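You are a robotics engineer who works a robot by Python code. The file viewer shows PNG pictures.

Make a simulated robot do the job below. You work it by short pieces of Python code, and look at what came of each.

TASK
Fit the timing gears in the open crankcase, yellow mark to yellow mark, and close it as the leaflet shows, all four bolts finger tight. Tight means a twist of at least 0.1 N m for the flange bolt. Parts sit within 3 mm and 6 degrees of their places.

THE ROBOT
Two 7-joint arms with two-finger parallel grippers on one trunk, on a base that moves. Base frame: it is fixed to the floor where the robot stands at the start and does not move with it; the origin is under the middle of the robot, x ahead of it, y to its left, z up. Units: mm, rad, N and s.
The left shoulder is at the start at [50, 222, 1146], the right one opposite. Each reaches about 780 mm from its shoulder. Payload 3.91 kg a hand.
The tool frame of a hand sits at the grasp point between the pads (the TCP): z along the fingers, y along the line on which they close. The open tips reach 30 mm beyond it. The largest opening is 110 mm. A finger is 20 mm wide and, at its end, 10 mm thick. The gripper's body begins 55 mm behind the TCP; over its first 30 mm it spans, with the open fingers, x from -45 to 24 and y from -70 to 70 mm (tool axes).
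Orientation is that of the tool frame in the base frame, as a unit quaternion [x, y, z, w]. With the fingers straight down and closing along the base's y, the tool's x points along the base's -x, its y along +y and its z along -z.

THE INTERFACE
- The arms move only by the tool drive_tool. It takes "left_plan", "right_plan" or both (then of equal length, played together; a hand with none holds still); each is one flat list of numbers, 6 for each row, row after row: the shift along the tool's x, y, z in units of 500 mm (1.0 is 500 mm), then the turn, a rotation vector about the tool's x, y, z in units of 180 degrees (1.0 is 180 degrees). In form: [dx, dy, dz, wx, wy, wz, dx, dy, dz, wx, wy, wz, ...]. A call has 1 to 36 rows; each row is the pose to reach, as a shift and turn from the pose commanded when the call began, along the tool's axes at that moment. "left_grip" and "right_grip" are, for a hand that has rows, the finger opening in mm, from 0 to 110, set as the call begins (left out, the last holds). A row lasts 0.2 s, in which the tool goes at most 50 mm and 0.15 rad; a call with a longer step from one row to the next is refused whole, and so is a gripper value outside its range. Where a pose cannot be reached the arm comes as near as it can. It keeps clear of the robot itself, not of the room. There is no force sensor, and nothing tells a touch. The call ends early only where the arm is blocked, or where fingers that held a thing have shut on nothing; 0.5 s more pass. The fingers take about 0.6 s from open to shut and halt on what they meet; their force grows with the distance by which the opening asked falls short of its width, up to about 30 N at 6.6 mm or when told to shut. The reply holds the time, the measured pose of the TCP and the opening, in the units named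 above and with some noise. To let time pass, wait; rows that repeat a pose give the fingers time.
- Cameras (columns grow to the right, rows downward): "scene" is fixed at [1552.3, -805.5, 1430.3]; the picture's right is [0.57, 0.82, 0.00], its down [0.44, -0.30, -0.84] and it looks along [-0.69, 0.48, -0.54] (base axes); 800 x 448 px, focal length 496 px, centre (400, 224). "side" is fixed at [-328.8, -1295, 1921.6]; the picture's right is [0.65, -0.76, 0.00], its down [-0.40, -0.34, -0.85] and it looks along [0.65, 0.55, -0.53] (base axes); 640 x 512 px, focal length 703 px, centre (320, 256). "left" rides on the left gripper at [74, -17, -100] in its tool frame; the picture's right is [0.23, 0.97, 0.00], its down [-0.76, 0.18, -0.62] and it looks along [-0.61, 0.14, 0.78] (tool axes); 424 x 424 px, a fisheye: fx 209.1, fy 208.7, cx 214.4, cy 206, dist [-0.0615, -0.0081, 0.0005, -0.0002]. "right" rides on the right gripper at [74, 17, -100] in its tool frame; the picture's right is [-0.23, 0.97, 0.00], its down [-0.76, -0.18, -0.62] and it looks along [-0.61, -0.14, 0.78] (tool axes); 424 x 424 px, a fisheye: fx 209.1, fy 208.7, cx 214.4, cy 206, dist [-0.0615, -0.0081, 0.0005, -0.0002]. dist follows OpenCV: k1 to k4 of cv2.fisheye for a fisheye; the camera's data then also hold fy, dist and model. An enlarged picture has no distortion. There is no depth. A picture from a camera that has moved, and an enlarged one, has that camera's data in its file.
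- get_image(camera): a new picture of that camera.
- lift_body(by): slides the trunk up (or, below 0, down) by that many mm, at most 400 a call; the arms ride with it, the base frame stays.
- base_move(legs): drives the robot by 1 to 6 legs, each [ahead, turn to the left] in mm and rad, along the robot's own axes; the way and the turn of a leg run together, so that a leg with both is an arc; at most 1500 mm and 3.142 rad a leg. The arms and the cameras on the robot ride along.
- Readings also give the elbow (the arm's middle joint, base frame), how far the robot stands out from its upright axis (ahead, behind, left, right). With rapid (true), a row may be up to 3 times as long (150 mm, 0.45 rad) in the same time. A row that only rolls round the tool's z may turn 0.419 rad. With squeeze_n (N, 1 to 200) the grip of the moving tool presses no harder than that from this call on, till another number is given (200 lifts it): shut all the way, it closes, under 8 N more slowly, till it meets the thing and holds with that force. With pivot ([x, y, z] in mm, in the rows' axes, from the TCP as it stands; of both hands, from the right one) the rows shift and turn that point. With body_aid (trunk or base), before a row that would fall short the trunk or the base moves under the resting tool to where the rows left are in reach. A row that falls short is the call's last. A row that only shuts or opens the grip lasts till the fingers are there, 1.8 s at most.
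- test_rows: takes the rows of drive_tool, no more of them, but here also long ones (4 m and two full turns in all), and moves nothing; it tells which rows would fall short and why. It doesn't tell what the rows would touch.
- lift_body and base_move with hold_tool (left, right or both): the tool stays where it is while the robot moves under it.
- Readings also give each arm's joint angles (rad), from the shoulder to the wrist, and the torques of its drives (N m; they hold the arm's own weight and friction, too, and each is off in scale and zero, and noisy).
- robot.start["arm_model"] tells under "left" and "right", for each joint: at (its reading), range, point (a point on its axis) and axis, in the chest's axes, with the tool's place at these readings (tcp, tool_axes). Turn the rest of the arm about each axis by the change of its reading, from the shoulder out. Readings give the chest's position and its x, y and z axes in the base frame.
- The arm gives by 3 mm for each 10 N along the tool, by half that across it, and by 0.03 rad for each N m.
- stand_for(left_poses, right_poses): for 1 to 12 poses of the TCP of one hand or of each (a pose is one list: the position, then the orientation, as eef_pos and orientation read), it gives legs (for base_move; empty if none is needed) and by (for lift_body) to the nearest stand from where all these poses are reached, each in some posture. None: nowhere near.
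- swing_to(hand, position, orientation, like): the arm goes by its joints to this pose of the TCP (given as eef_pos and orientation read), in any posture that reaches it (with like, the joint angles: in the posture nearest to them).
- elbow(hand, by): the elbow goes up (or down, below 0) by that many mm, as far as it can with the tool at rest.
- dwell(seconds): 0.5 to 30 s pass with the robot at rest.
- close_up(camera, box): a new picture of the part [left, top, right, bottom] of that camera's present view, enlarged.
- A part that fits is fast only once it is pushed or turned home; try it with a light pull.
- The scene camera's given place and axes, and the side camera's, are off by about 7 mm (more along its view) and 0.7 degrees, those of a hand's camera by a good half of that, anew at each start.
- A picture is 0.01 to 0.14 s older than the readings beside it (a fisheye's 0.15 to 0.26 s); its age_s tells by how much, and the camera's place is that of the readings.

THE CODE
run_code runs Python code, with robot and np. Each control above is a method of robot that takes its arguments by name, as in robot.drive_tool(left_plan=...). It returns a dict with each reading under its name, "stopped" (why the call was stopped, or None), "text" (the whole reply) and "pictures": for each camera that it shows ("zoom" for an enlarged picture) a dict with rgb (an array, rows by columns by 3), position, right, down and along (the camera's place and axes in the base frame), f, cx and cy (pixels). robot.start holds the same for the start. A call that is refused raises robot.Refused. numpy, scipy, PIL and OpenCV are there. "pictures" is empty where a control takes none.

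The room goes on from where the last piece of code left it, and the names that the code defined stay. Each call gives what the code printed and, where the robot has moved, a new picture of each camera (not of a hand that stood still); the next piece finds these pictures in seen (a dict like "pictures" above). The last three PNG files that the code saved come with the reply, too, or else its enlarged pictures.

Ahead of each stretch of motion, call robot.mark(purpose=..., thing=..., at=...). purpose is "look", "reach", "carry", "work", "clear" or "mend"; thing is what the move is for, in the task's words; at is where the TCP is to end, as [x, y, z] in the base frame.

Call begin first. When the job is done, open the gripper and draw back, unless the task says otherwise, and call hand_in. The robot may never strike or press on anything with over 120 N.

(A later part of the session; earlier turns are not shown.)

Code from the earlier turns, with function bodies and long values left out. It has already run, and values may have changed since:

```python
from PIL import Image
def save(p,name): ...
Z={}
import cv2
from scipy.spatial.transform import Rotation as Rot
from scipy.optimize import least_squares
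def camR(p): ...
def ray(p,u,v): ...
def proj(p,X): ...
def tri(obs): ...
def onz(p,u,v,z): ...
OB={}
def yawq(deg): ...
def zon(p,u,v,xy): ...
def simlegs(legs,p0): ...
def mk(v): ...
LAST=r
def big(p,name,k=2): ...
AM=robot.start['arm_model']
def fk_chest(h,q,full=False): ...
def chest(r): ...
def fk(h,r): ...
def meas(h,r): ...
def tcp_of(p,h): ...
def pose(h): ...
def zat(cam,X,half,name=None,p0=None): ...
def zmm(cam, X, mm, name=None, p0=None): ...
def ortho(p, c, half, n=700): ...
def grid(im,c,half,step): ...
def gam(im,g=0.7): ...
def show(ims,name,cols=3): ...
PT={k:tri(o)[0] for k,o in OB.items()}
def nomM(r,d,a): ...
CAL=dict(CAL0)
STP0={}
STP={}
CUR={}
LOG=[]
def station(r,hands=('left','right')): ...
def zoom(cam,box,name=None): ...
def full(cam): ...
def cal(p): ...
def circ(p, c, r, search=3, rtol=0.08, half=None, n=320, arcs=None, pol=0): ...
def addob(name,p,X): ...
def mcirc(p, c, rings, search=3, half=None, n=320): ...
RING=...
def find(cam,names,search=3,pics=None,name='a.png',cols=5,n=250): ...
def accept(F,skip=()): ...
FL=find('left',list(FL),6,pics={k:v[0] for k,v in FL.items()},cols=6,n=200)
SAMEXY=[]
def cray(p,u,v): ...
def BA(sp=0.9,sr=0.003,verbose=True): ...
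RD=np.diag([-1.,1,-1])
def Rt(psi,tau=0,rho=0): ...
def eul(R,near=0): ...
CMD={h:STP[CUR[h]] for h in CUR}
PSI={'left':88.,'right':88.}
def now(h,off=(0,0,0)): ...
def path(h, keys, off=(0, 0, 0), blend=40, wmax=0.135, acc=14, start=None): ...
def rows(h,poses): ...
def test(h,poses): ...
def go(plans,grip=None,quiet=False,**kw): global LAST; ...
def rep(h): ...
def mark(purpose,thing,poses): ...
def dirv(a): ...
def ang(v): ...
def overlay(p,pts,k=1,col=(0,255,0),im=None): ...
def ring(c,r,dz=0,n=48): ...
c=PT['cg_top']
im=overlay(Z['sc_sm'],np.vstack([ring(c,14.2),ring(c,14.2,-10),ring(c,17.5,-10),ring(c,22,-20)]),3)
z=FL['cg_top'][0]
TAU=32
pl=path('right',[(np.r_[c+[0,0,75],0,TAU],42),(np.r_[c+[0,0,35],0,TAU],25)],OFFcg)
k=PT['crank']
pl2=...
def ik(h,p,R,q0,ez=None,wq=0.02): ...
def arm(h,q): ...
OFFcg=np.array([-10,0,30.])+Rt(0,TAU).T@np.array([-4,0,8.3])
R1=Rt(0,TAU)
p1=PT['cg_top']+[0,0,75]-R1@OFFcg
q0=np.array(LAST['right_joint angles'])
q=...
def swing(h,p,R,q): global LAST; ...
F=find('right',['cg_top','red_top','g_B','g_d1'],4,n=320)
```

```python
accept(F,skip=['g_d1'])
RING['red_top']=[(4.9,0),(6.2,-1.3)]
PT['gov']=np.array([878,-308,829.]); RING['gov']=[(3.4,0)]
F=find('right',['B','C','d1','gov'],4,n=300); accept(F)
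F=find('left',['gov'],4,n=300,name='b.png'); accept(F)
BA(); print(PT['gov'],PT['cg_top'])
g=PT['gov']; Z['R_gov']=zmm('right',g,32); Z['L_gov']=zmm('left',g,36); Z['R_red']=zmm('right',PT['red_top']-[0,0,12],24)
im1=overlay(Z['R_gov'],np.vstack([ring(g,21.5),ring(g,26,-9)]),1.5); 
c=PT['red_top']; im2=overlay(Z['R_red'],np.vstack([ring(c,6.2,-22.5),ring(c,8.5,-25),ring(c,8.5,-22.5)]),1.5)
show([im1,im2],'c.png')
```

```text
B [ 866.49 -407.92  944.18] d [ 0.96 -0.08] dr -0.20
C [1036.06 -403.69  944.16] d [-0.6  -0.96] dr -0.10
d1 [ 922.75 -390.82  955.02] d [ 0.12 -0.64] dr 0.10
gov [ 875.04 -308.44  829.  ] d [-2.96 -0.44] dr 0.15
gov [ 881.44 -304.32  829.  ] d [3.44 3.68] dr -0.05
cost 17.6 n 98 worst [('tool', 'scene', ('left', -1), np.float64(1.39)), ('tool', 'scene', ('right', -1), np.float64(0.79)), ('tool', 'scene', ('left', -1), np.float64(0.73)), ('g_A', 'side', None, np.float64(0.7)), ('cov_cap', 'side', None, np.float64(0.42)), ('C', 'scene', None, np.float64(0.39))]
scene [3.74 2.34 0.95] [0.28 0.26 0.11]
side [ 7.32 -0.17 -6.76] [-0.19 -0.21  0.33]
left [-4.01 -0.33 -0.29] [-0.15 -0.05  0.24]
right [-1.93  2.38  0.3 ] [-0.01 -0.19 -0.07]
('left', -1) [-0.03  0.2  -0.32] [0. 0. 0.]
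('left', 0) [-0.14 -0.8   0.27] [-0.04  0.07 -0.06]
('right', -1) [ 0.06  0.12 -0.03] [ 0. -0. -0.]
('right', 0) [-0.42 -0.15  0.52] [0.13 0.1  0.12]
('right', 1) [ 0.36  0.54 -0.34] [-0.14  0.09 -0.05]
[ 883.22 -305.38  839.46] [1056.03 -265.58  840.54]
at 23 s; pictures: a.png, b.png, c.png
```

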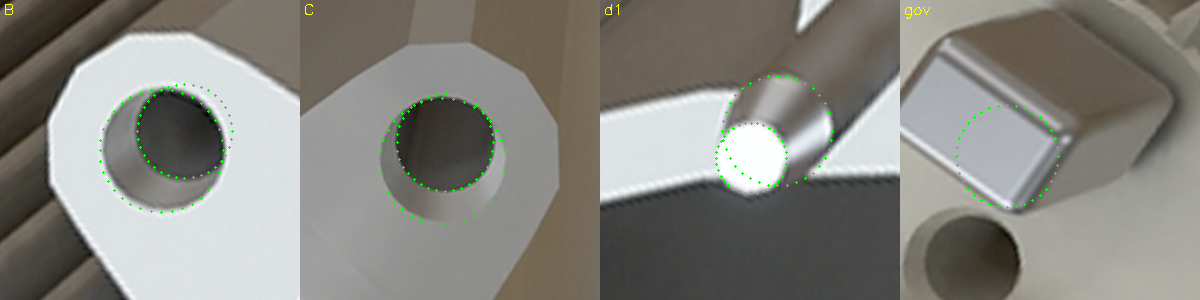

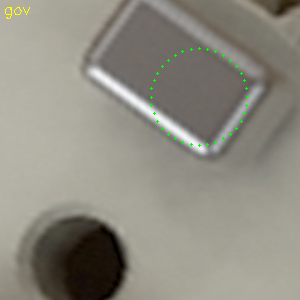

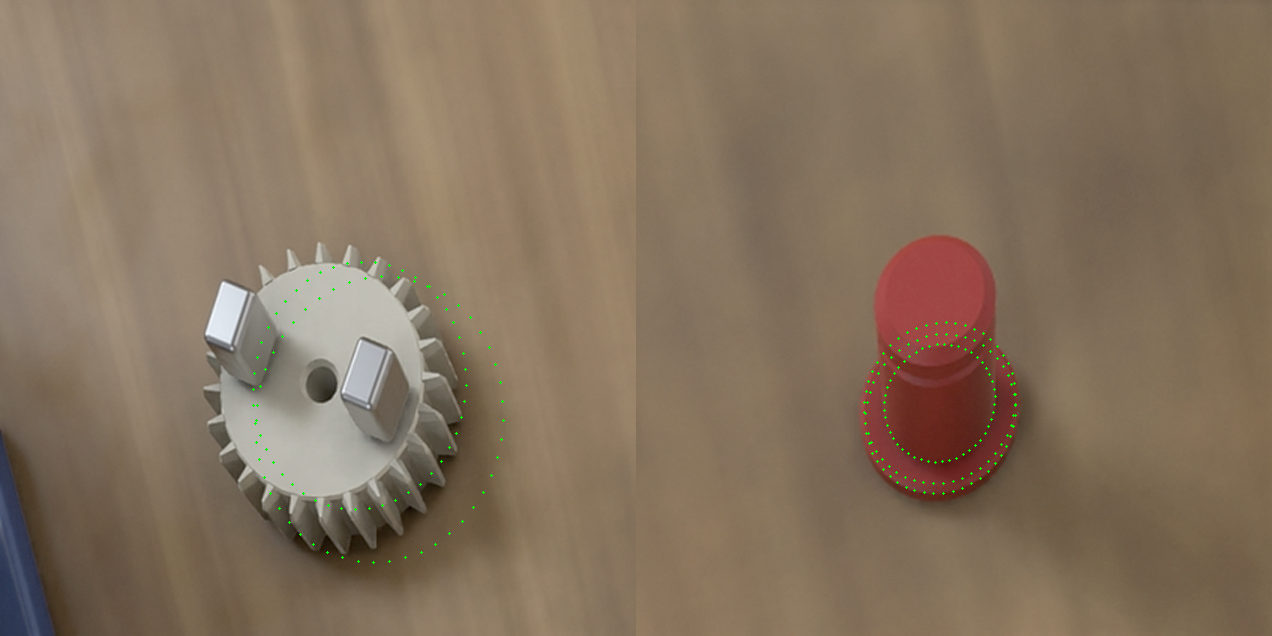

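```python
OB.pop('gov'); PT['gov']=np.array([873.3,-315.7,830.]); RING['gov']=[(3.4,0),(21.3,0)]
F=find('right',['gov'],3,n=500); accept(F)
F=find('left',['gov'],3,n=500,name='b.png'); accept(F)
BA(verbose=False); print(PT['gov'],PT['cg_top'],PT['crank'])
c=PT['cg_top'];k=PT['crank']
pl2=path('right',[(np.r_[c,0,TAU],42),(np.r_[c+[0,0,70],0,TAU],42),([1025,-370,1030,-45,TAU],42),(np.r_[k+[0,0,45],-84,TAU],42),(np.r_[k+[0,0,-88],-84,TAU],42)],OFFcg,blend=5); print(len(pl2),test('right',pl2))
q=np.array(LAST['right_joint angles'])
for p,R in pl2[::3]:
    q,e=ik('right',p,R,q); a,A,pts=arm('right',q); print(q,round(e,2),'elbow',pts[3],'wrist',pts[5],'cam',p+R@CAL['right'][0])
```

```text
gov [ 873.18 -315.26  830.  ] d [-0.12  0.44] dr -0.08
gov [ 873.02 -316.18  830.  ] d [-0.28 -0.48] dr -0.15
cost 19.2 n 98 worst [('tool', 'scene', ('left', -1), np.float64(1.4)), ('tool', 'scene', ('right', -1), np.float64(0.82)), ('tool', 'scene', ('left', -1), np.float64(0.73)), ('g_A', 'side', None, np.float64(0.71)), ('cov_cap', 'side', None, np.float64(0.43)), ('C', 'scene', None, np.float64(0.39))]
[ 872.66 -315.83  829.02] [1056.04 -265.59  840.54] [ 969.   -486.76 1024.18]
21 every row is in reach
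[ 1.34  0.45 -1.69  1.22 -1.21  0.95 -1.01] 0.0 elbow [1347.57 -477.28 1171.68] wrist [1168.4  -265.34 1092.11] cam [1059.59 -245.42 1053.33]
[ 1.27  0.41 -1.69  1.15 -1.21  0.91 -1.08] 0.0 elbow [1337.74 -478.58 1151.85] wrist [1168.16 -265.63 1055.7 ] cam [1059.34 -245.7  1016.93]
[ 1.45  0.58 -1.75  1.62 -1.48  0.81 -0.38] 0.0 elbow [1383.54 -490.55 1202.55] wrist [1153.97 -329.48 1133.95] cam [1054.03 -282.06 1095.17]
[ 1.51  0.63 -1.65  2.03 -1.95  1.    0.56] 0.0 elbow [1396.27 -497.17 1218.96] wrist [1118.71 -421.65 1194.2 ] cam [1044.81 -339.36 1155.42]
[ 1.56  0.43 -1.59  2.26 -2.13  1.41  1.33] 0.0 elbow [1343.32 -467.81 1231.73] wrist [1058.26 -513.54 1229.04] cam [1021.82 -409.12 1190.25]
[ 1.61  0.04 -1.53  2.26 -2.02  1.83  2.  ] 0.0 elbow [1230.26 -444.89 1249.34] wrist [ 983.81 -595.26 1251.63] cam [ 990.47 -484.87 1212.84]
[ 1.45  0.01 -1.85  2.21 -2.32  1.71  2.09] 0.0 elbow [1222.53 -447.68 1193.45] wrist [ 980.68 -598.24 1146.56] cam [ 989.12 -487.97 1107.77]
at 23 s; pictures: scene, side, a.png, b.png
```

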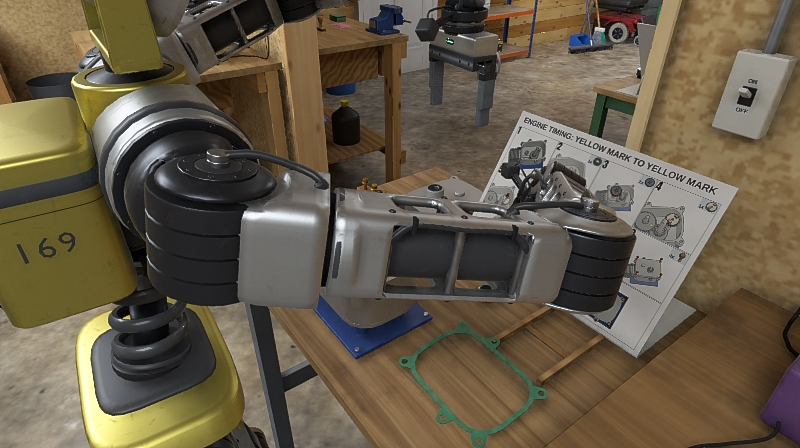

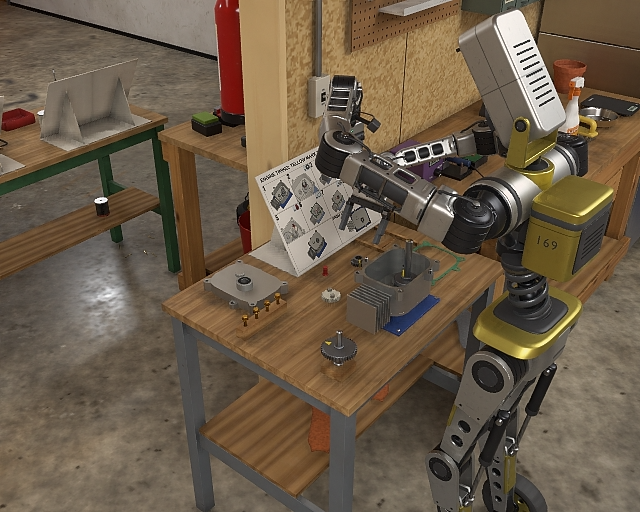

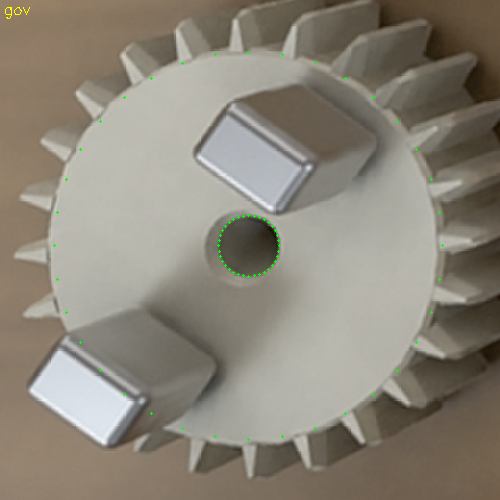

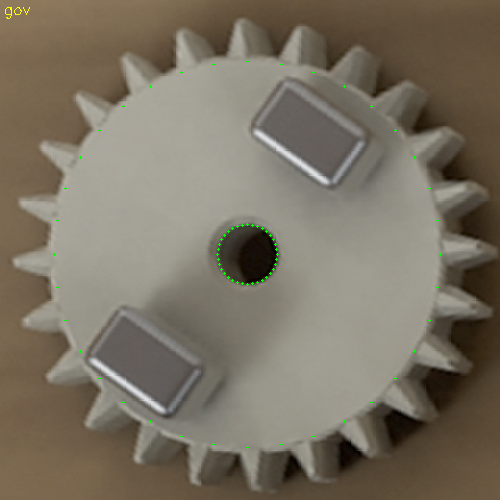

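```python
def bias(h): return STP[CUR[h]][0]-CMD[h][0]
print('bias',bias('right'))
c=PT['cg_top']-0.7*bias('right')
pl=path('right',[(np.r_[c,0,TAU],22)],OFFcg,acc=10); mark('reach','crankshaft timing gear',pl)
go({'right':pl},{'right':46})
F=find('right',['cg_top','red_top'],3,n=300)
def intool(h,X): p,R=STP[CUR[h]]; return R.T@(np.array(X)-p)
print(intool('right',F['cg_top'][1]),OFFcg)
z=zmm('right',PT['cg_top'],36); z2=zmm('left',PT['cg_top'],50); show([gam(z['rgb']),gam(z2['rgb'])],'b.png')
zmm('side',PT['cg_top'],45,'c.png')
```

```text
bias [-0.22  0.69 -0.79]
NOTE None ["right joints allow a turn about the tool's z of: [4.538, -1.745]"]
right t 24.9 cmd [1067.61 -266.07  863.54    0.     32.     -0.  ] 
  meas-cmd [ 0.09  1.97 -0.34] [0.06 0.16 0.22] fk-cmd [ 1.18  0.98 -0.21] [0.08 0.16 0.09] w 46.6 
  q [1.206, 0.377, -1.679, 1.058, -1.211, 0.89, -1.154] tq [14.79, -0.39, 4.29, 0.39, 0.23, -0.24, -0.02] elbow [1327.3, -480.0, 1130.8] chest [1004.4, -785.8, 1236.0]
cg_top [1055.76 -265.75  840.54] d [-0.28 -0.16] dr -0.02
red_top [ 950.5  -230.42  845.29] d [-0.2  -0.32] dr 0.05
[-1.95 -1.63 25.54] [-2.21  0.   25.08]
at 25 s; pictures: scene, right, side, a.png, b.png, c.png
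```

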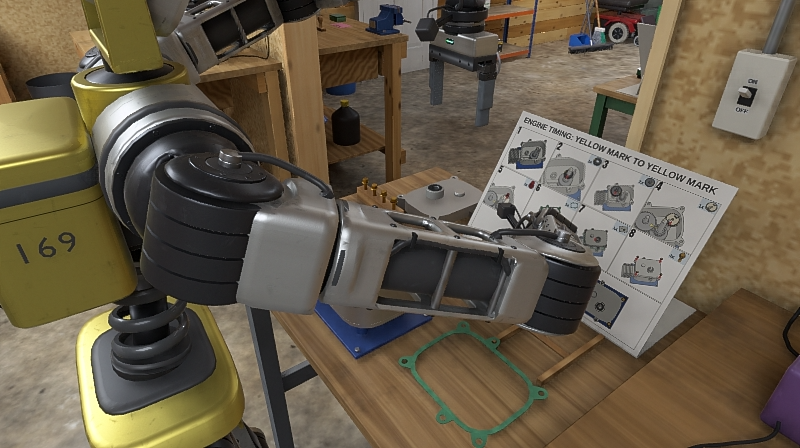

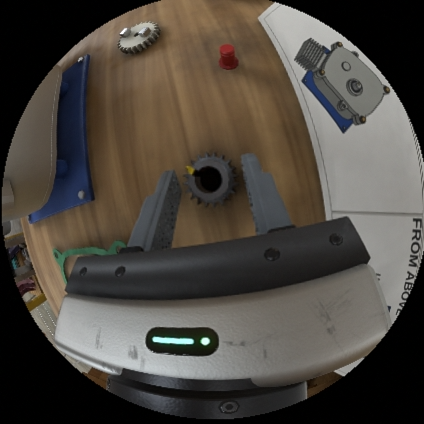

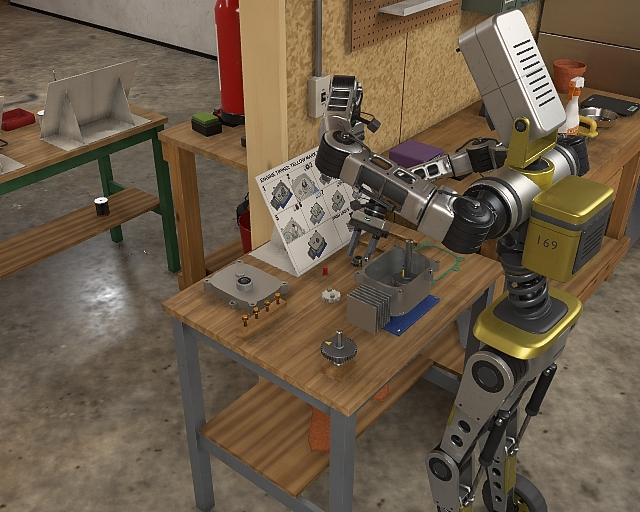

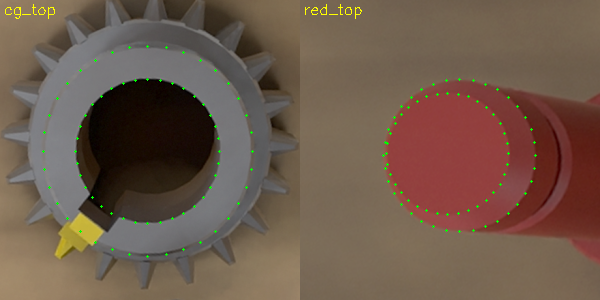

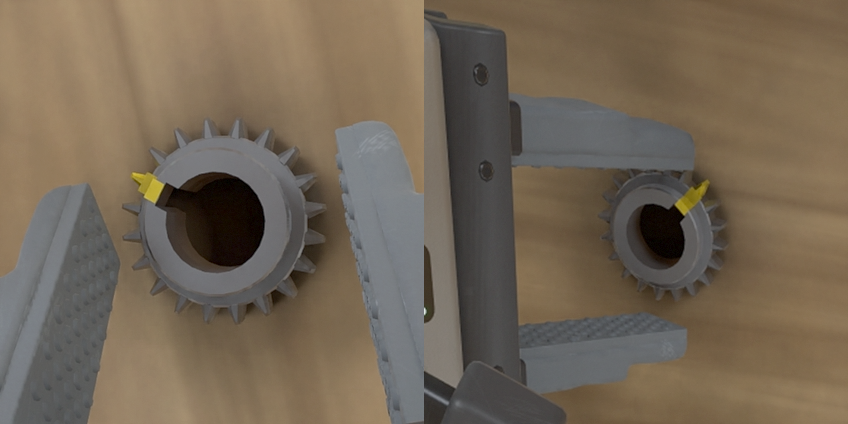

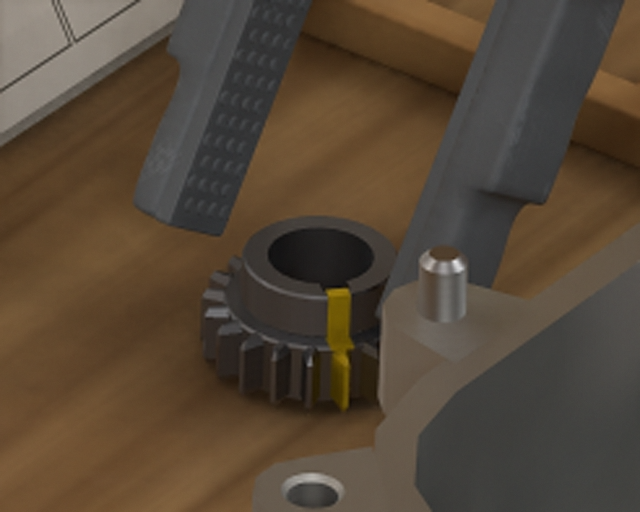

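```python
accept(F)
zs=zmm('side',PT['cg_top'],45); p,R=STP[CUR['right']]
print(proj(cal(zs),p+R@[-10,24.1,30]),proj(cal(zs),p+R@[10,24.1,30]),proj(cal(zs),PT['cg_top']))
o,d=ray(cal(zs),221,236); y=(p+R@[-10,24.1,30])[1]; print(o+d*(y-o[1])/d[1], p+R@[-10,24.1,30])
print(proj(cal(z2),[p+R@[-10,24.1,30],p+R@[10,24.1,30],p+R@[10,-24.1,30]])+[424,0])
```

```text
[223.47 235.45] [168.52 223.27] [319.86 255.53]
[1059.35 -239.99  832.74] [1060.11 -239.99  832.51]
[[647.17 315.03]
 [689.52 331.48]
 [696.2  173.3 ]]
at 25 s; pictures: 163_zoom.png
```

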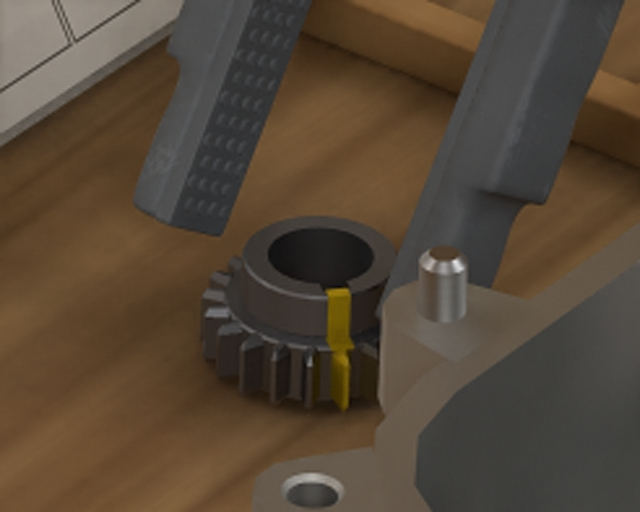

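```python
def shift(h,d,n=1):
    p,R=CMD[h]; return [(p+np.array(d,float)*(i+1)/n,R) for i in range(n)]
def go(plans,grip=None,quiet=False,**kw):
    global LAST
    n=max(len(v) for v in plans.values()); plans={h:list(v)+[v[-1]]*(n-len(v)) for h,v in plans.items()}
    for i in range(0,n,36):
        a={h+'_plan':rows(h,v[i:i+36]) for h,v in plans.items()}
        if grip and i==0: a.update({h+'_grip':float(g) for h,g in grip.items()})
        r=robot.drive_tool(**a,**kw); LAST=r; station(r,tuple(plans))
        for h,v in plans.items():
            for q in v[i:i+36]: PSI[h]=eul(q[1],PSI[h])[0]
            CMD[h]=v[i:i+36][-1]; LOG[-1]['cmd_'+h]=CMD[h]
        extra=[l for l in r['text'].split('\n') if not l.startswith(('t:','left_','right_','trunk tr','robot x','stands out','chest')) and 'joints allow' not in l]
        if r['stopped'] or extra: print('STOPPED' if r['stopped'] else 'NOTE',r['stopped'],extra)
        if r['stopped']: break
    if not quiet:
        for h in plans: rep(h)
    return r
def grip(h,w,**kw): return go({h:[CMD[h]]},{h:w},**kw)
r=grip('right',0)
F=find('right',['cg_top'],3,n=420)
print(intool('right',F['cg_top'][1]))
zs=zmm('side',PT['cg_top'],45,'b.png')
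```

```text
right t 25.7 cmd [1067.61 -266.07  863.54    0.     32.     -0.  ] 
  meas-cmd [-0.01  1.77 -0.14] [0.14 0.16 0.08] fk-cmd [1.13 1.52 0.73] [0.26 0.1  0.18] w 28.0 
  q [1.208, 0.377, -1.679, 1.059, -1.213, 0.89, -1.154] tq [14.32, 0.56, 4.33, 0.05, 0.27, -0.28, -0.04] elbow [1327.3, -480.0, 1130.8] chest [1004.4, -785.9, 1236.0]
cg_top [1056.08 -264.27  840.54] d [0.04 1.32] dr 0.07
[-2.41 -0.01 25.48]
at 26 s; pictures: scene, right, side, a.png, b.png
```

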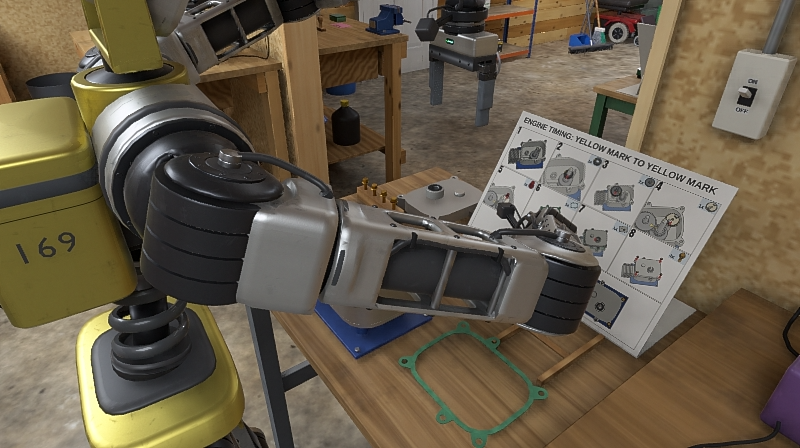

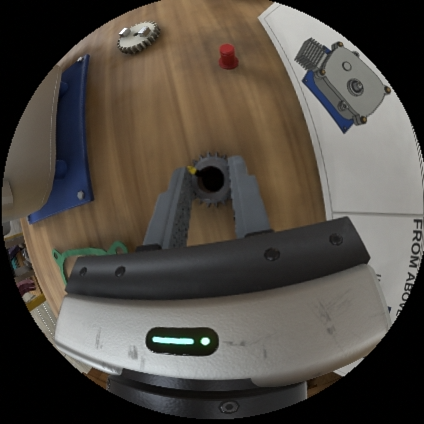

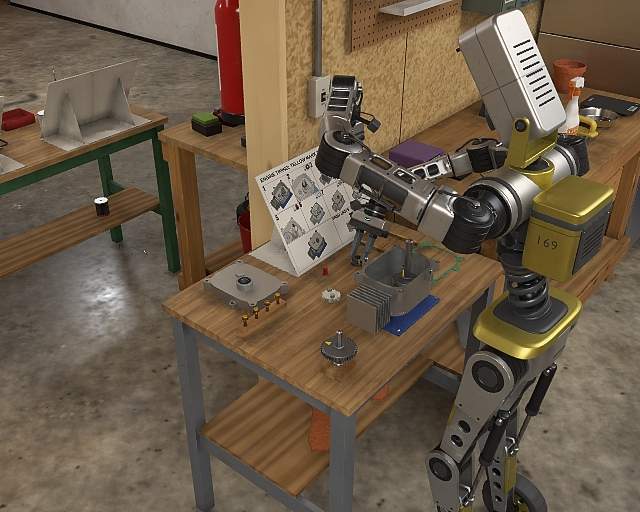

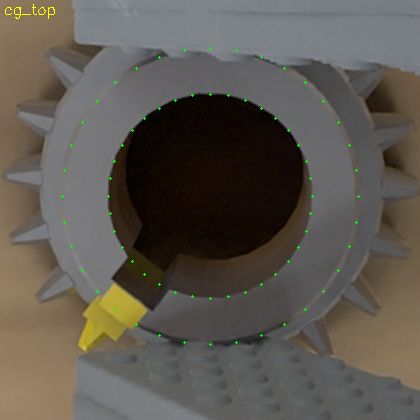

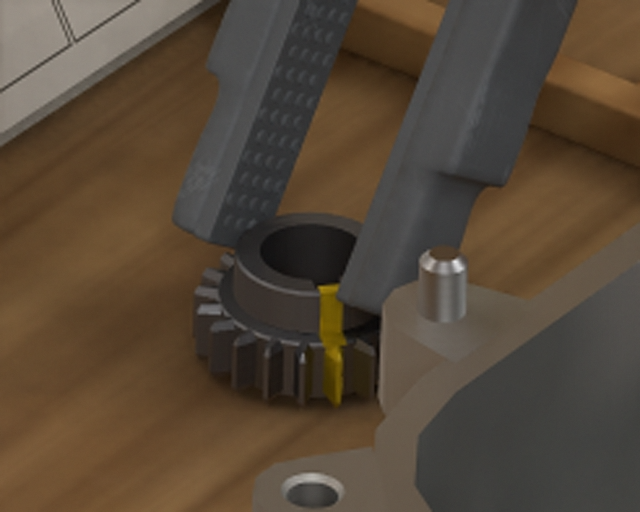

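```python
Z['cg_held0']=F['cg_top'][0]
OFFcg=intool('right',F['cg_top'][1])
k=PT['crank']
PT['pin']=onz(cal(Z['sc_cr']),549,162,944); print('pin guess',PT['pin'],np.linalg.norm((PT['pin']-k)[:2]))
CAMXY=k+60.5*dirv(148.2)
Z['L_pin']=zmm('left',PT['pin']-[0,0,15],30); Z['L_boss']=zmm('left',np.r_[CAMXY[:2],870],36); Z['L_key']=zmm('left',np.r_[k[:2],925],32)
show([gam(Z[n]['rgb']) for n in('L_pin','L_boss','L_key')],'c.png')
c=now('right',OFFcg)[:3]
pl=path('right',[(np.r_[c+[0,0,110],0,TAU],36,55),([1000,-420,1075,-66,TAU],42,70),(np.r_[k+[0,0,50],-84.4,TAU],30,15),(np.r_[k+[0,0,30],-84.4,TAU],12)],OFFcg,acc=11)
print(len(pl),test('right',pl)); print(np.array([p+R@OFFcg for p,R in pl]))
mark('carry','crankshaft timing gear',pl); go({'right':pl})
z=zmm('right',k+[0,0,20],30); big(gam(z['rgb']),'a.png')
zs=zmm('side',k+[0,0,10],45,'b.png')
```

```text
pin guess [ 996.46 -454.13  944.  ] 42.643875735934856
18 every row is in reach
[[1056.16 -266.07  845.63]
 [1056.16 -266.07  860.49]
 [1056.16 -266.07  885.29]
 [1055.43 -268.06  918.72]
 [1051.16 -279.76  951.84]
 [1045.06 -296.5   974.14]
 [1038.81 -313.61  989.06]
 [1032.56 -330.74 1002.89]
 [1026.31 -347.87 1016.73]
 [1020.06 -365.   1030.57]
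 [1013.65 -382.39 1044.03]
 [1006.7  -400.6  1056.25]
 [ 998.93 -420.1  1066.57]
 [ 989.75 -441.77 1073.55]
 [ 978.5  -466.3  1074.43]
 [ 970.12 -484.35 1070.85]
 [ 969.   -486.76 1059.14]
 [ 969.   -486.76 1054.18]]
right t 29.6 cmd [ 970.13 -498.16 1077.07  -84.4    32.     -0.  ] 
  meas-cmd [0.27 2.36 1.03] [-0.03 -0.04  0.12] fk-cmd [ 0.05 -0.09  0.12] [-0.08 -0.09  0.04] w 28.0 
  q [1.871, 0.005, -1.709, 2.257, -1.897, 1.573, 2.149] tq [9.41, 1.19, 4.4, -1.57, -0.56, 0.34, -0.06] elbow [1219.1, -457.1, 1319.8] chest [1004.0, -785.5, 1233.1]
at 30 s; pictures: scene, right, side, c.png, a.png, b.png
```

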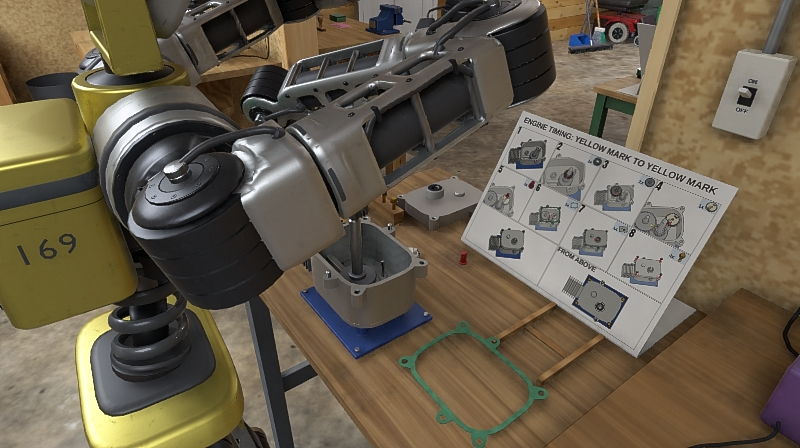

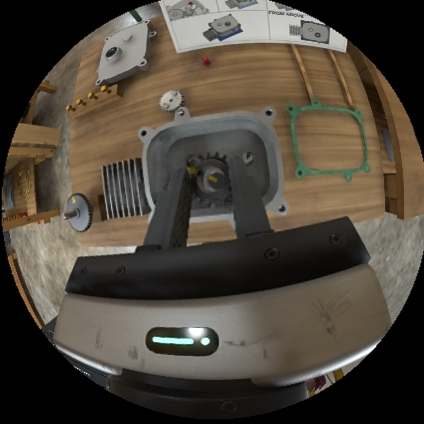

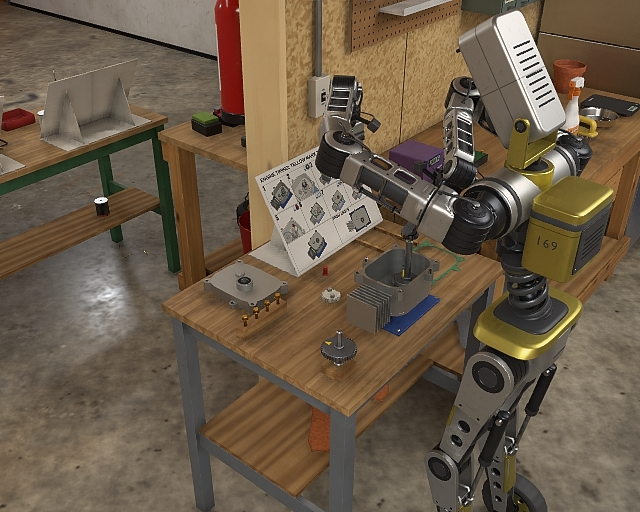

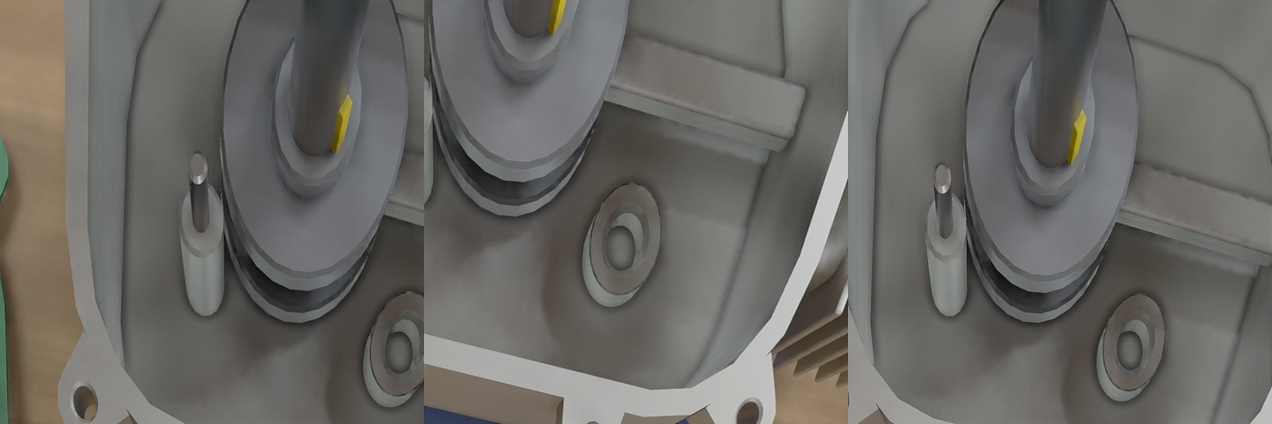

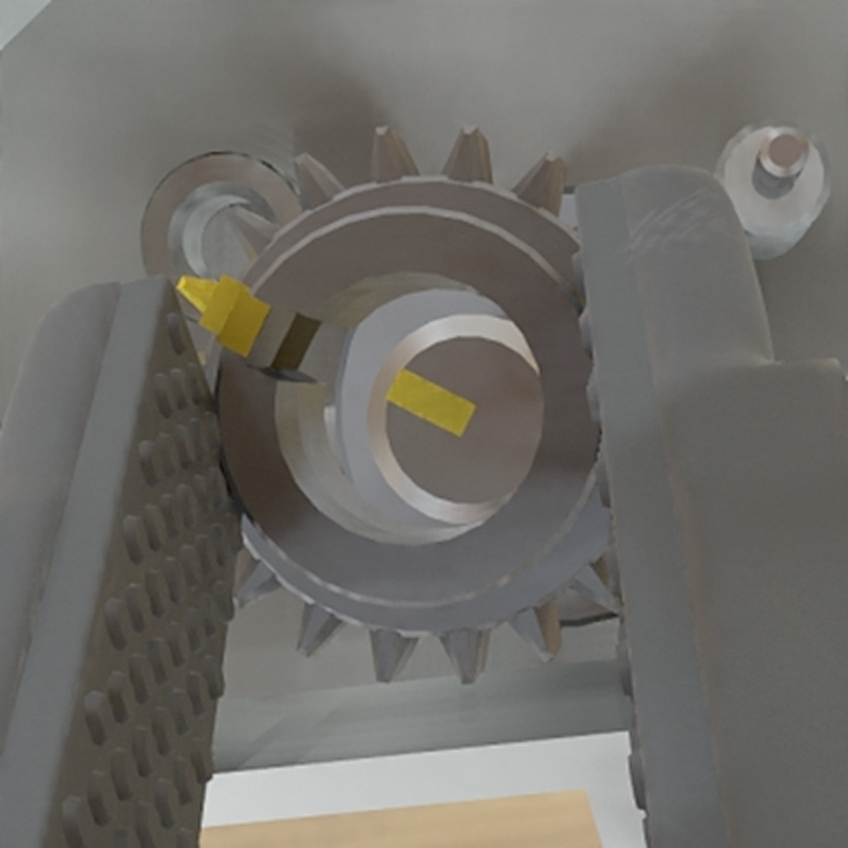

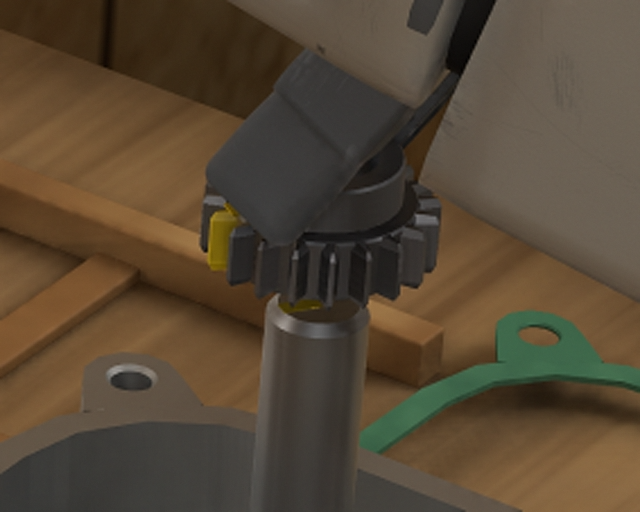

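```python
RING['pin']=[(1.9,0),(3,-1.1)]; OB['pin']=[(Z['sc_cr'],549,162)]
PT['pin_sh']=np.r_[PT['pin'][:2],916.]; RING['pin_sh']=[(6.2,0),(7,-0.8)]
PT['seat']=np.r_[CAMXY[:2],866.]; RING['seat']=[(12.5,0),(8.5,0)]
F=find('right',['crank','B','C','D','d1','pin','red_top','gov','g_A','g_B','g_C','g_D','g_d1','g_d2','cam_top','cov_h1','cov_h2','cov_boss'],3,cols=6,n=210)
p,R=STP[CUR['right']]; X=p+R@OFFcg; z=zmm('right',X,26); c,dr,o=mcirc(z,X,RING['cg_top'],2,n=420); print('gear in tool',intool('right',c),OFFcg,dr)
Z['R_seat']=zmm('right',PT['seat'],30); Z['R_pin']=zmm('right',PT['pin_sh'],25)
show([grid(gam(ortho(Z[a],PT[b],18,420)),PT[b],18,5) for a,b in(('R_seat','seat'),('L_boss','seat'),('R_pin','pin_sh'),('L_pin','pin_sh'),('sc_cr','pin_sh'))]+[o],'b.png')
```

```text
crank [ 970.24 -485.64 1024.18] d [1.24 1.12] dr 0.00
B [ 867.76 -407.58  944.38] d [2.28 0.48] dr -0.13
C [1036.76 -402.43  944.4 ] d [0.36 0.56] dr -0.10
D [1040.48 -525.9   944.42] d [0.24 2.24] dr -0.13
d1 [ 924.16 -390.24  955.24] d [1.64 0.2 ] dr -0.05
pin [ 999.1  -456.41  944.  ] d [ 2.64 -2.28] dr -0.07
red_top [ 951.5  -229.86  845.29] d [0.8  0.24] dr 0.02
gov [ 874.38 -313.59  829.02] d [1.72 2.24] dr -0.15
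g_A [1103.79 -481.96  824.17] d [-0.56  2.44] dr -0.22
g_B [1101.19 -358.4   832.13] d [0.08 0.96] dr 0.00
g_C [1270.16 -354.09  829.58] d [-1.96  1.2 ] dr 0.00
g_D [1272.98 -477.81  821.42] d [-2.16  2.24] dr 0.02
g_d1 [1157.76 -341.21  832.24] d [-0.48  0.8 ] dr -0.05
g_d2 [1216.37 -494.76  821.5 ] d [-1.68  2.64] dr -0.27
cam_top [ 661.9  -513.99  937.23] d [2.6 2.8] dr 0.27
cov_h1 [ 691.2  -205.45  847.74] d [ 2.28 -0.28] dr -0.13
cov_h2 [ 815.46 -201.81  847.72] d [ 1.52 -0.12] dr -0.10
cov_boss [ 732.54 -135.18  868.34] d [ 2.4  -1.04] dr 0.07
gear in tool [-2.42  0.03 25.48] [-2.41 -0.01 25.48] 0.17400000000000002
at 30 s; pictures: a.png, b.png
```

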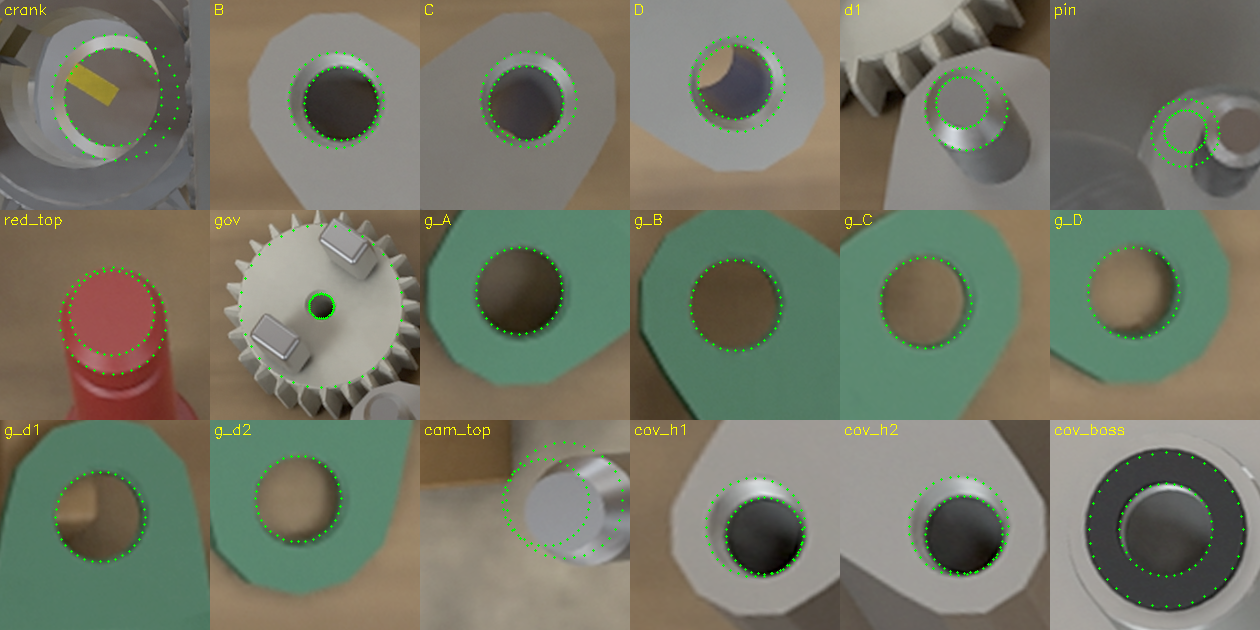

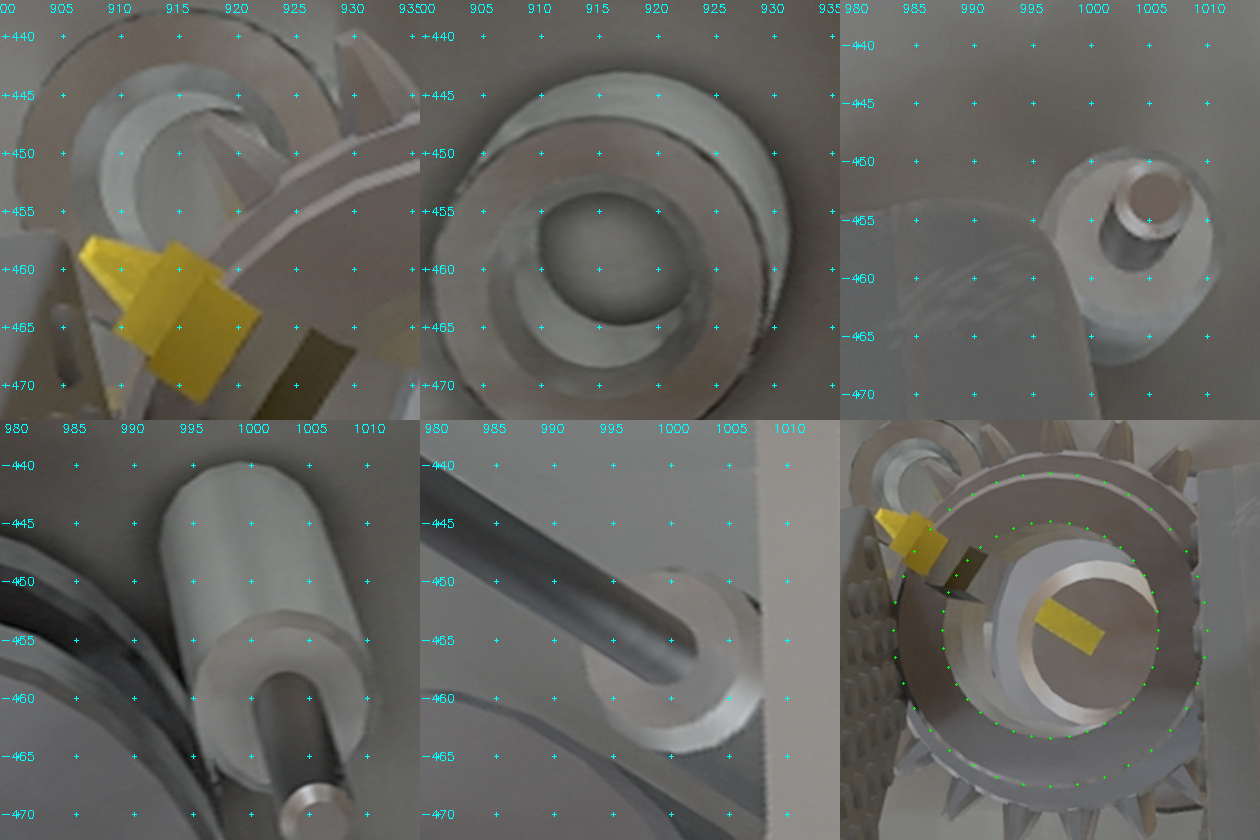

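```python
accept(F,skip=['pin','cam_top']); BA(sp=1.2,verbose=False)
PT['pin']=np.array([1002,-458,949.]); PT['pin_sh']=np.array([1002,-458,918.]); PT['seat']=np.array([917,-455,884.]); RING['seat']=[(14,0),(9.2,0),(7.3,-1.9)]; RING['pin_sh']=[(6.9,0),(7.9,-1)]
F1=find('right',['pin','pin_sh','seat','cam_top'],2.5,n=280)
F2=find('left',['pin','pin_sh','seat'],2.5,pics={'pin':Z['L_pin'],'pin_sh':Z['L_pin'],'seat':Z['L_boss']},name='b.png',n=280)
F3=find('scene',['pin','pin_sh'],2.5,pics={'pin':Z['sc_cr'],'pin_sh':Z['sc_cr']},name='c.png',n=280)
```

```text
cost 31.7 n 116 worst [('tool', 'scene', ('left', -1), np.float64(1.38)), ('tool', 'scene', ('right', -1), np.float64(0.94)), ('tool', 'scene', ('left', -1), np.float64(0.89)), ('g_A', 'side', None, np.float64(0.88)), ('gov', 'left', ('left', 0), np.float64(0.81)), ('cov_cap', 'side', None, np.float64(0.53))]
pin [1002.94 -457.94  949.  ] d [0.94 0.06] dr 0.02
pin_sh [1003.02 -457.9   918.  ] d [1.02 0.1 ] dr -0.02
seat [ 917.9  -455.06  884.  ] d [ 0.9  -0.06] dr -0.07
cam_top [ 659.46 -516.67  936.77] d [-0.34 -0.06] dr -0.05
pin [1002.98 -459.58  949.  ] d [ 0.98 -1.58] dr 0.07
pin_sh [1003.02 -459.78  918.  ] d [ 1.02 -1.78] dr 0.00
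seat [ 917.78 -456.1   884.  ] d [ 0.78 -1.1 ] dr -0.05
pin [1002.74 -457.74  949.  ] d [0.74 0.26] dr 0.08
pin_sh [1001.98 -457.3   918.  ] d [-0.02  0.7 ] dr -0.07
at 30 s; pictures: a.png, b.png, c.png
```

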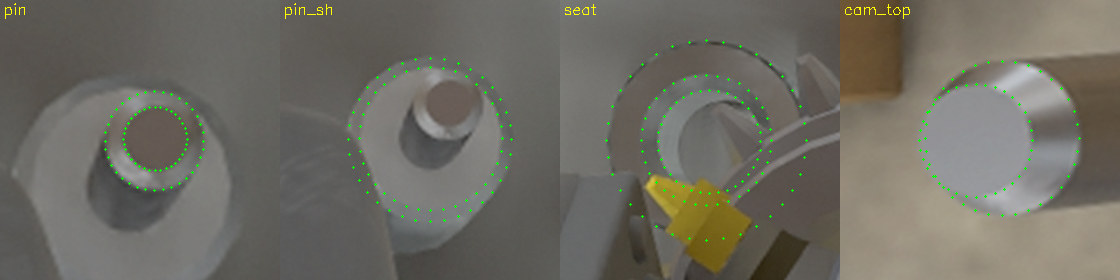

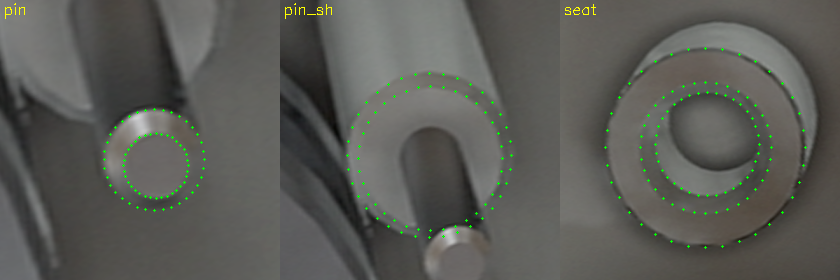

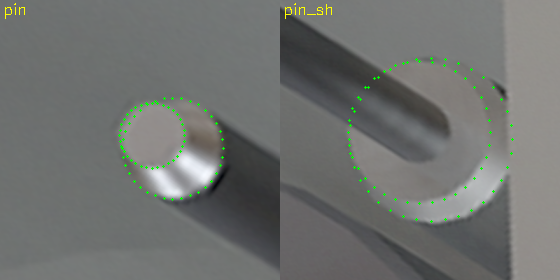

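```python
_station=station
def station(r,hands=None): _station(r,('left','right'))
for i in(1,3,4): STP0[('left',i)]=meas('left',LOG[i]); STP[('left',i)]=STP0[('left',i)]; print(LOG[i]['left_eef_pos'],LOG[i]['left_joint angles'],LOG[i]['chest position'])
CUR['left']=('left',4)
accept(F1);accept(F2);accept(F3,skip=['pin_sh'])
G=find('left',['B','C'],3,pics={'C':Z['L_pin'],'B':Z['L_boss']},name='c.png'); accept(G)
for n in('L_pin','L_boss','L_key'): Z[n]['st']=('left',3)
for o in OB['gov']:
    if o[0]['cam']=='left': o[0]['st']=('left',3)
OB['pin_sh'].append((Z['sc_cr'],553,310)); SAMEXY.append(['pin','pin_sh'])
PT['collar']=np.r_[PT['crank'][:2],917.]; OB['collar']=[(Z['sc_cr'],300,264),(Z['si_cr'],345,294)]; SAMEXY.append(['crank','collar'])
BA(sp=1.2)
for n in('crank','collar','pin','pin_sh','seat','gov','A','B','C','D'): print(n,PT[n])
k=PT['crank']; print('seat dir',ang(PT['seat']-k),np.linalg.norm((PT['seat']-k)[:2]),'pin',ang(PT['pin']-k),np.linalg.norm((PT['pin']-k)[:2]))
p,R=STP[CUR['right']]; X=p+R@OFFcg; z=zmm('right',X,26); c,dr,o=mcirc(z,X,RING['cg_top'],2,n=420); print('gear',c,'off',c-k,intool('right',c))
def spokes(im,c0,half,c,angs,r0,r1,col=(255,0,0)):
    im=im.copy(); kk=(im.shape[0]-1)/2/half
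    for a in angs:
        P=[np.array(c)+r*dirv(a)-c0 for r in(r0,r1)]; cv2.line(im,*[(int(round((q[0]+half)*kk*16)),int(round((half-q[1])*kk*16))) for q in P],col,1,cv2.LINE_AA,4)
    return im
show([spokes(gam(ortho(z,c,23,620)),c,23,c,[148.2],0,23),spokes(gam(ortho(z,k,12,620)),k,12,k,[148.2],0,12)],'a.png')
```

```text
[956.2, -277.1, 1178.2] [1.881, 0.284, -1.616, 1.236, -1.302, 1.707, -2.178] [1004.3, -785.8, 1236.0]
[956.3, -277.2, 1178.1] [1.881, 0.284, -1.618, 1.236, -1.302, 1.707, -2.178] [1004.4, -785.9, 1236.0]
[956.2, -277.1, 1178.1] [1.883, 0.283, -1.616, 1.232, -1.3, 1.71, -2.18] [1004.0, -785.5, 1233.1]
B [ 865.62 -409.61  944.1 ] d [-0.08 -1.68] dr -0.25
C [1036.78 -404.34  944.12] d [ 0.2  -1.52] dr -0.02
cost 26.0 n 127 worst [('tool', 'scene', ('left', -1), np.float64(1.2)), ('g_A', 'side', None, np.float64(0.86)), ('tool', 'scene', ('left', -1), np.float64(0.83)), ('tool', 'scene', ('right', -1), np.float64(0.72)), ('cov_cap', 'side', None, np.float64(0.48)), ('C', 'side', None, np.float64(0.46))]
scene [3.79 2.37 0.73] [0.31 0.24 0.13]
side [ 8.92 -1.45 -6.91] [-0.16 -0.19  0.38]
left [-4.06 -0.36 -0.01] [-0.17 -0.08  0.24]
right [-1.69  2.28  0.18] [-0.04 -0.27 -0.07]
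('left', -1) [ 0.02  0.22 -0.5 ] [ 0.  0. -0.]
('left', 0) [ 0.16 -1.19  0.23] [-0.01  0.08 -0.03]
('left', 3) [-0.29  0.68 -0.64] [-0.01 -0.01 -0.04]
('right', -1) [ 0.14  0.12 -0.23] [ 0. -0. -0.]
('right', 0) [-0.62  0.02  0.06] [0.11 0.02 0.12]
('right', 1) [ 0.61  0.57 -0.55] [-0.05  0.19 -0.05]
('right', 2) [ 0.38  0.44 -0.08] [ 0.   -0.01 -0.04]
('right', 4) [-0.77 -1.03  2.85] [-0.12  0.02 -0.  ]
crank [ 969.15 -486.86 1024.  ]
collar [ 969.16 -486.86  919.5 ]
pin [1002.94 -458.08  949.22]
pin_sh [1002.95 -458.08  918.75]
seat [ 917.64 -455.05  882.79]
gov [ 873.53 -314.81  830.3 ]
A [ 869.52 -533.21  944.16]
B [ 865.65 -408.1   944.15]
C [1036.6  -402.93  944.17]
D [1040.43 -527.97  944.17]
seat dir 148.30323822433536 60.540135185522196 pin 40.41825611397774 44.38869763334433
gear [ 968.49 -485.54 1058.03] off [-0.66  1.32 34.03] [-2.45 -0.01 25.46]
at 30 s; pictures: c.png, a.png
```

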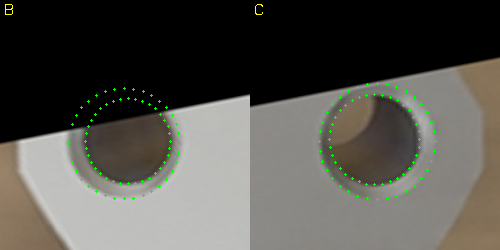

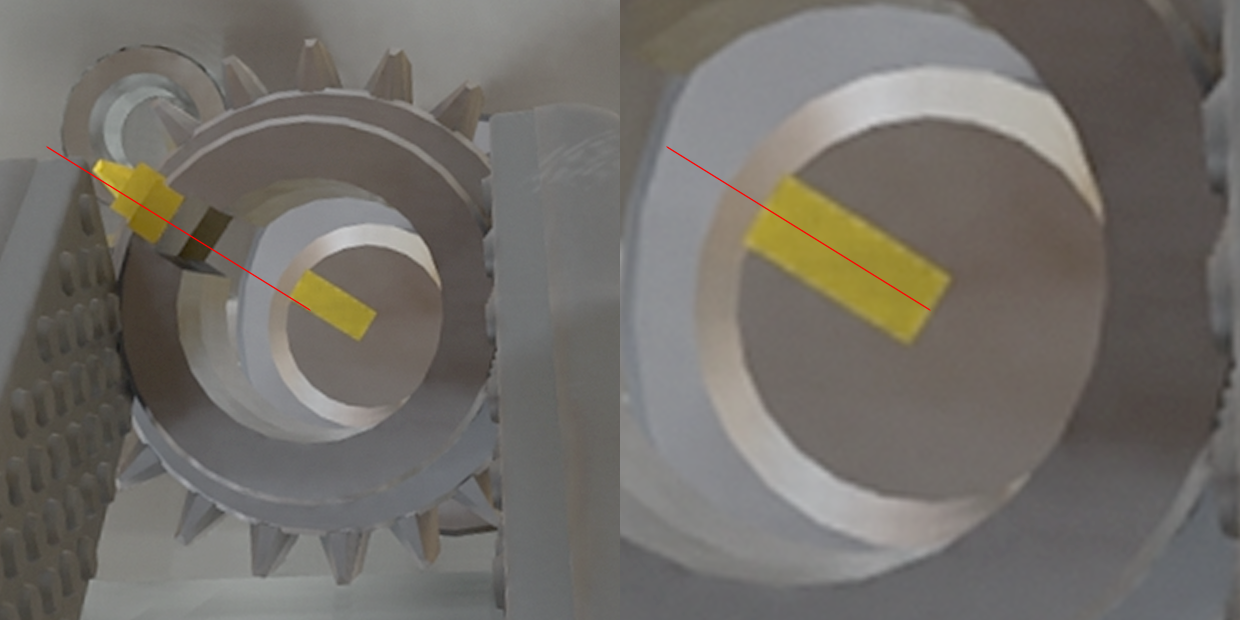

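```python
def teeth(c,n,a0,r,dz): return np.array([np.array(c)+r*dirv(a0+360*i/n)+[0,0,d] for i in range(n) for d in dz])
zs=zmm('side',k+[0,0,18],32)
im=overlay(zs,np.vstack([ring(c,14.2),teeth(c,20,148.2,21.7,[-11.5,-19])]),1.6); im=overlay(zs,np.vstack([ring(k,7.2),ring(k,9.5,-2.3)]),1.6,(255,0,0),im); Image.fromarray(im).save('a.png')
c0=PT['cg_top']; im=overlay(Z['si_sm'],np.vstack([ring(c0,14.2),teeth(c0,20,-127.3,21.7,[-11.5,-19])]),5); Image.fromarray(im[150:850,1750:2600]).save('b.png')
```

```text
at 30 s; pictures: a.png, b.png
```

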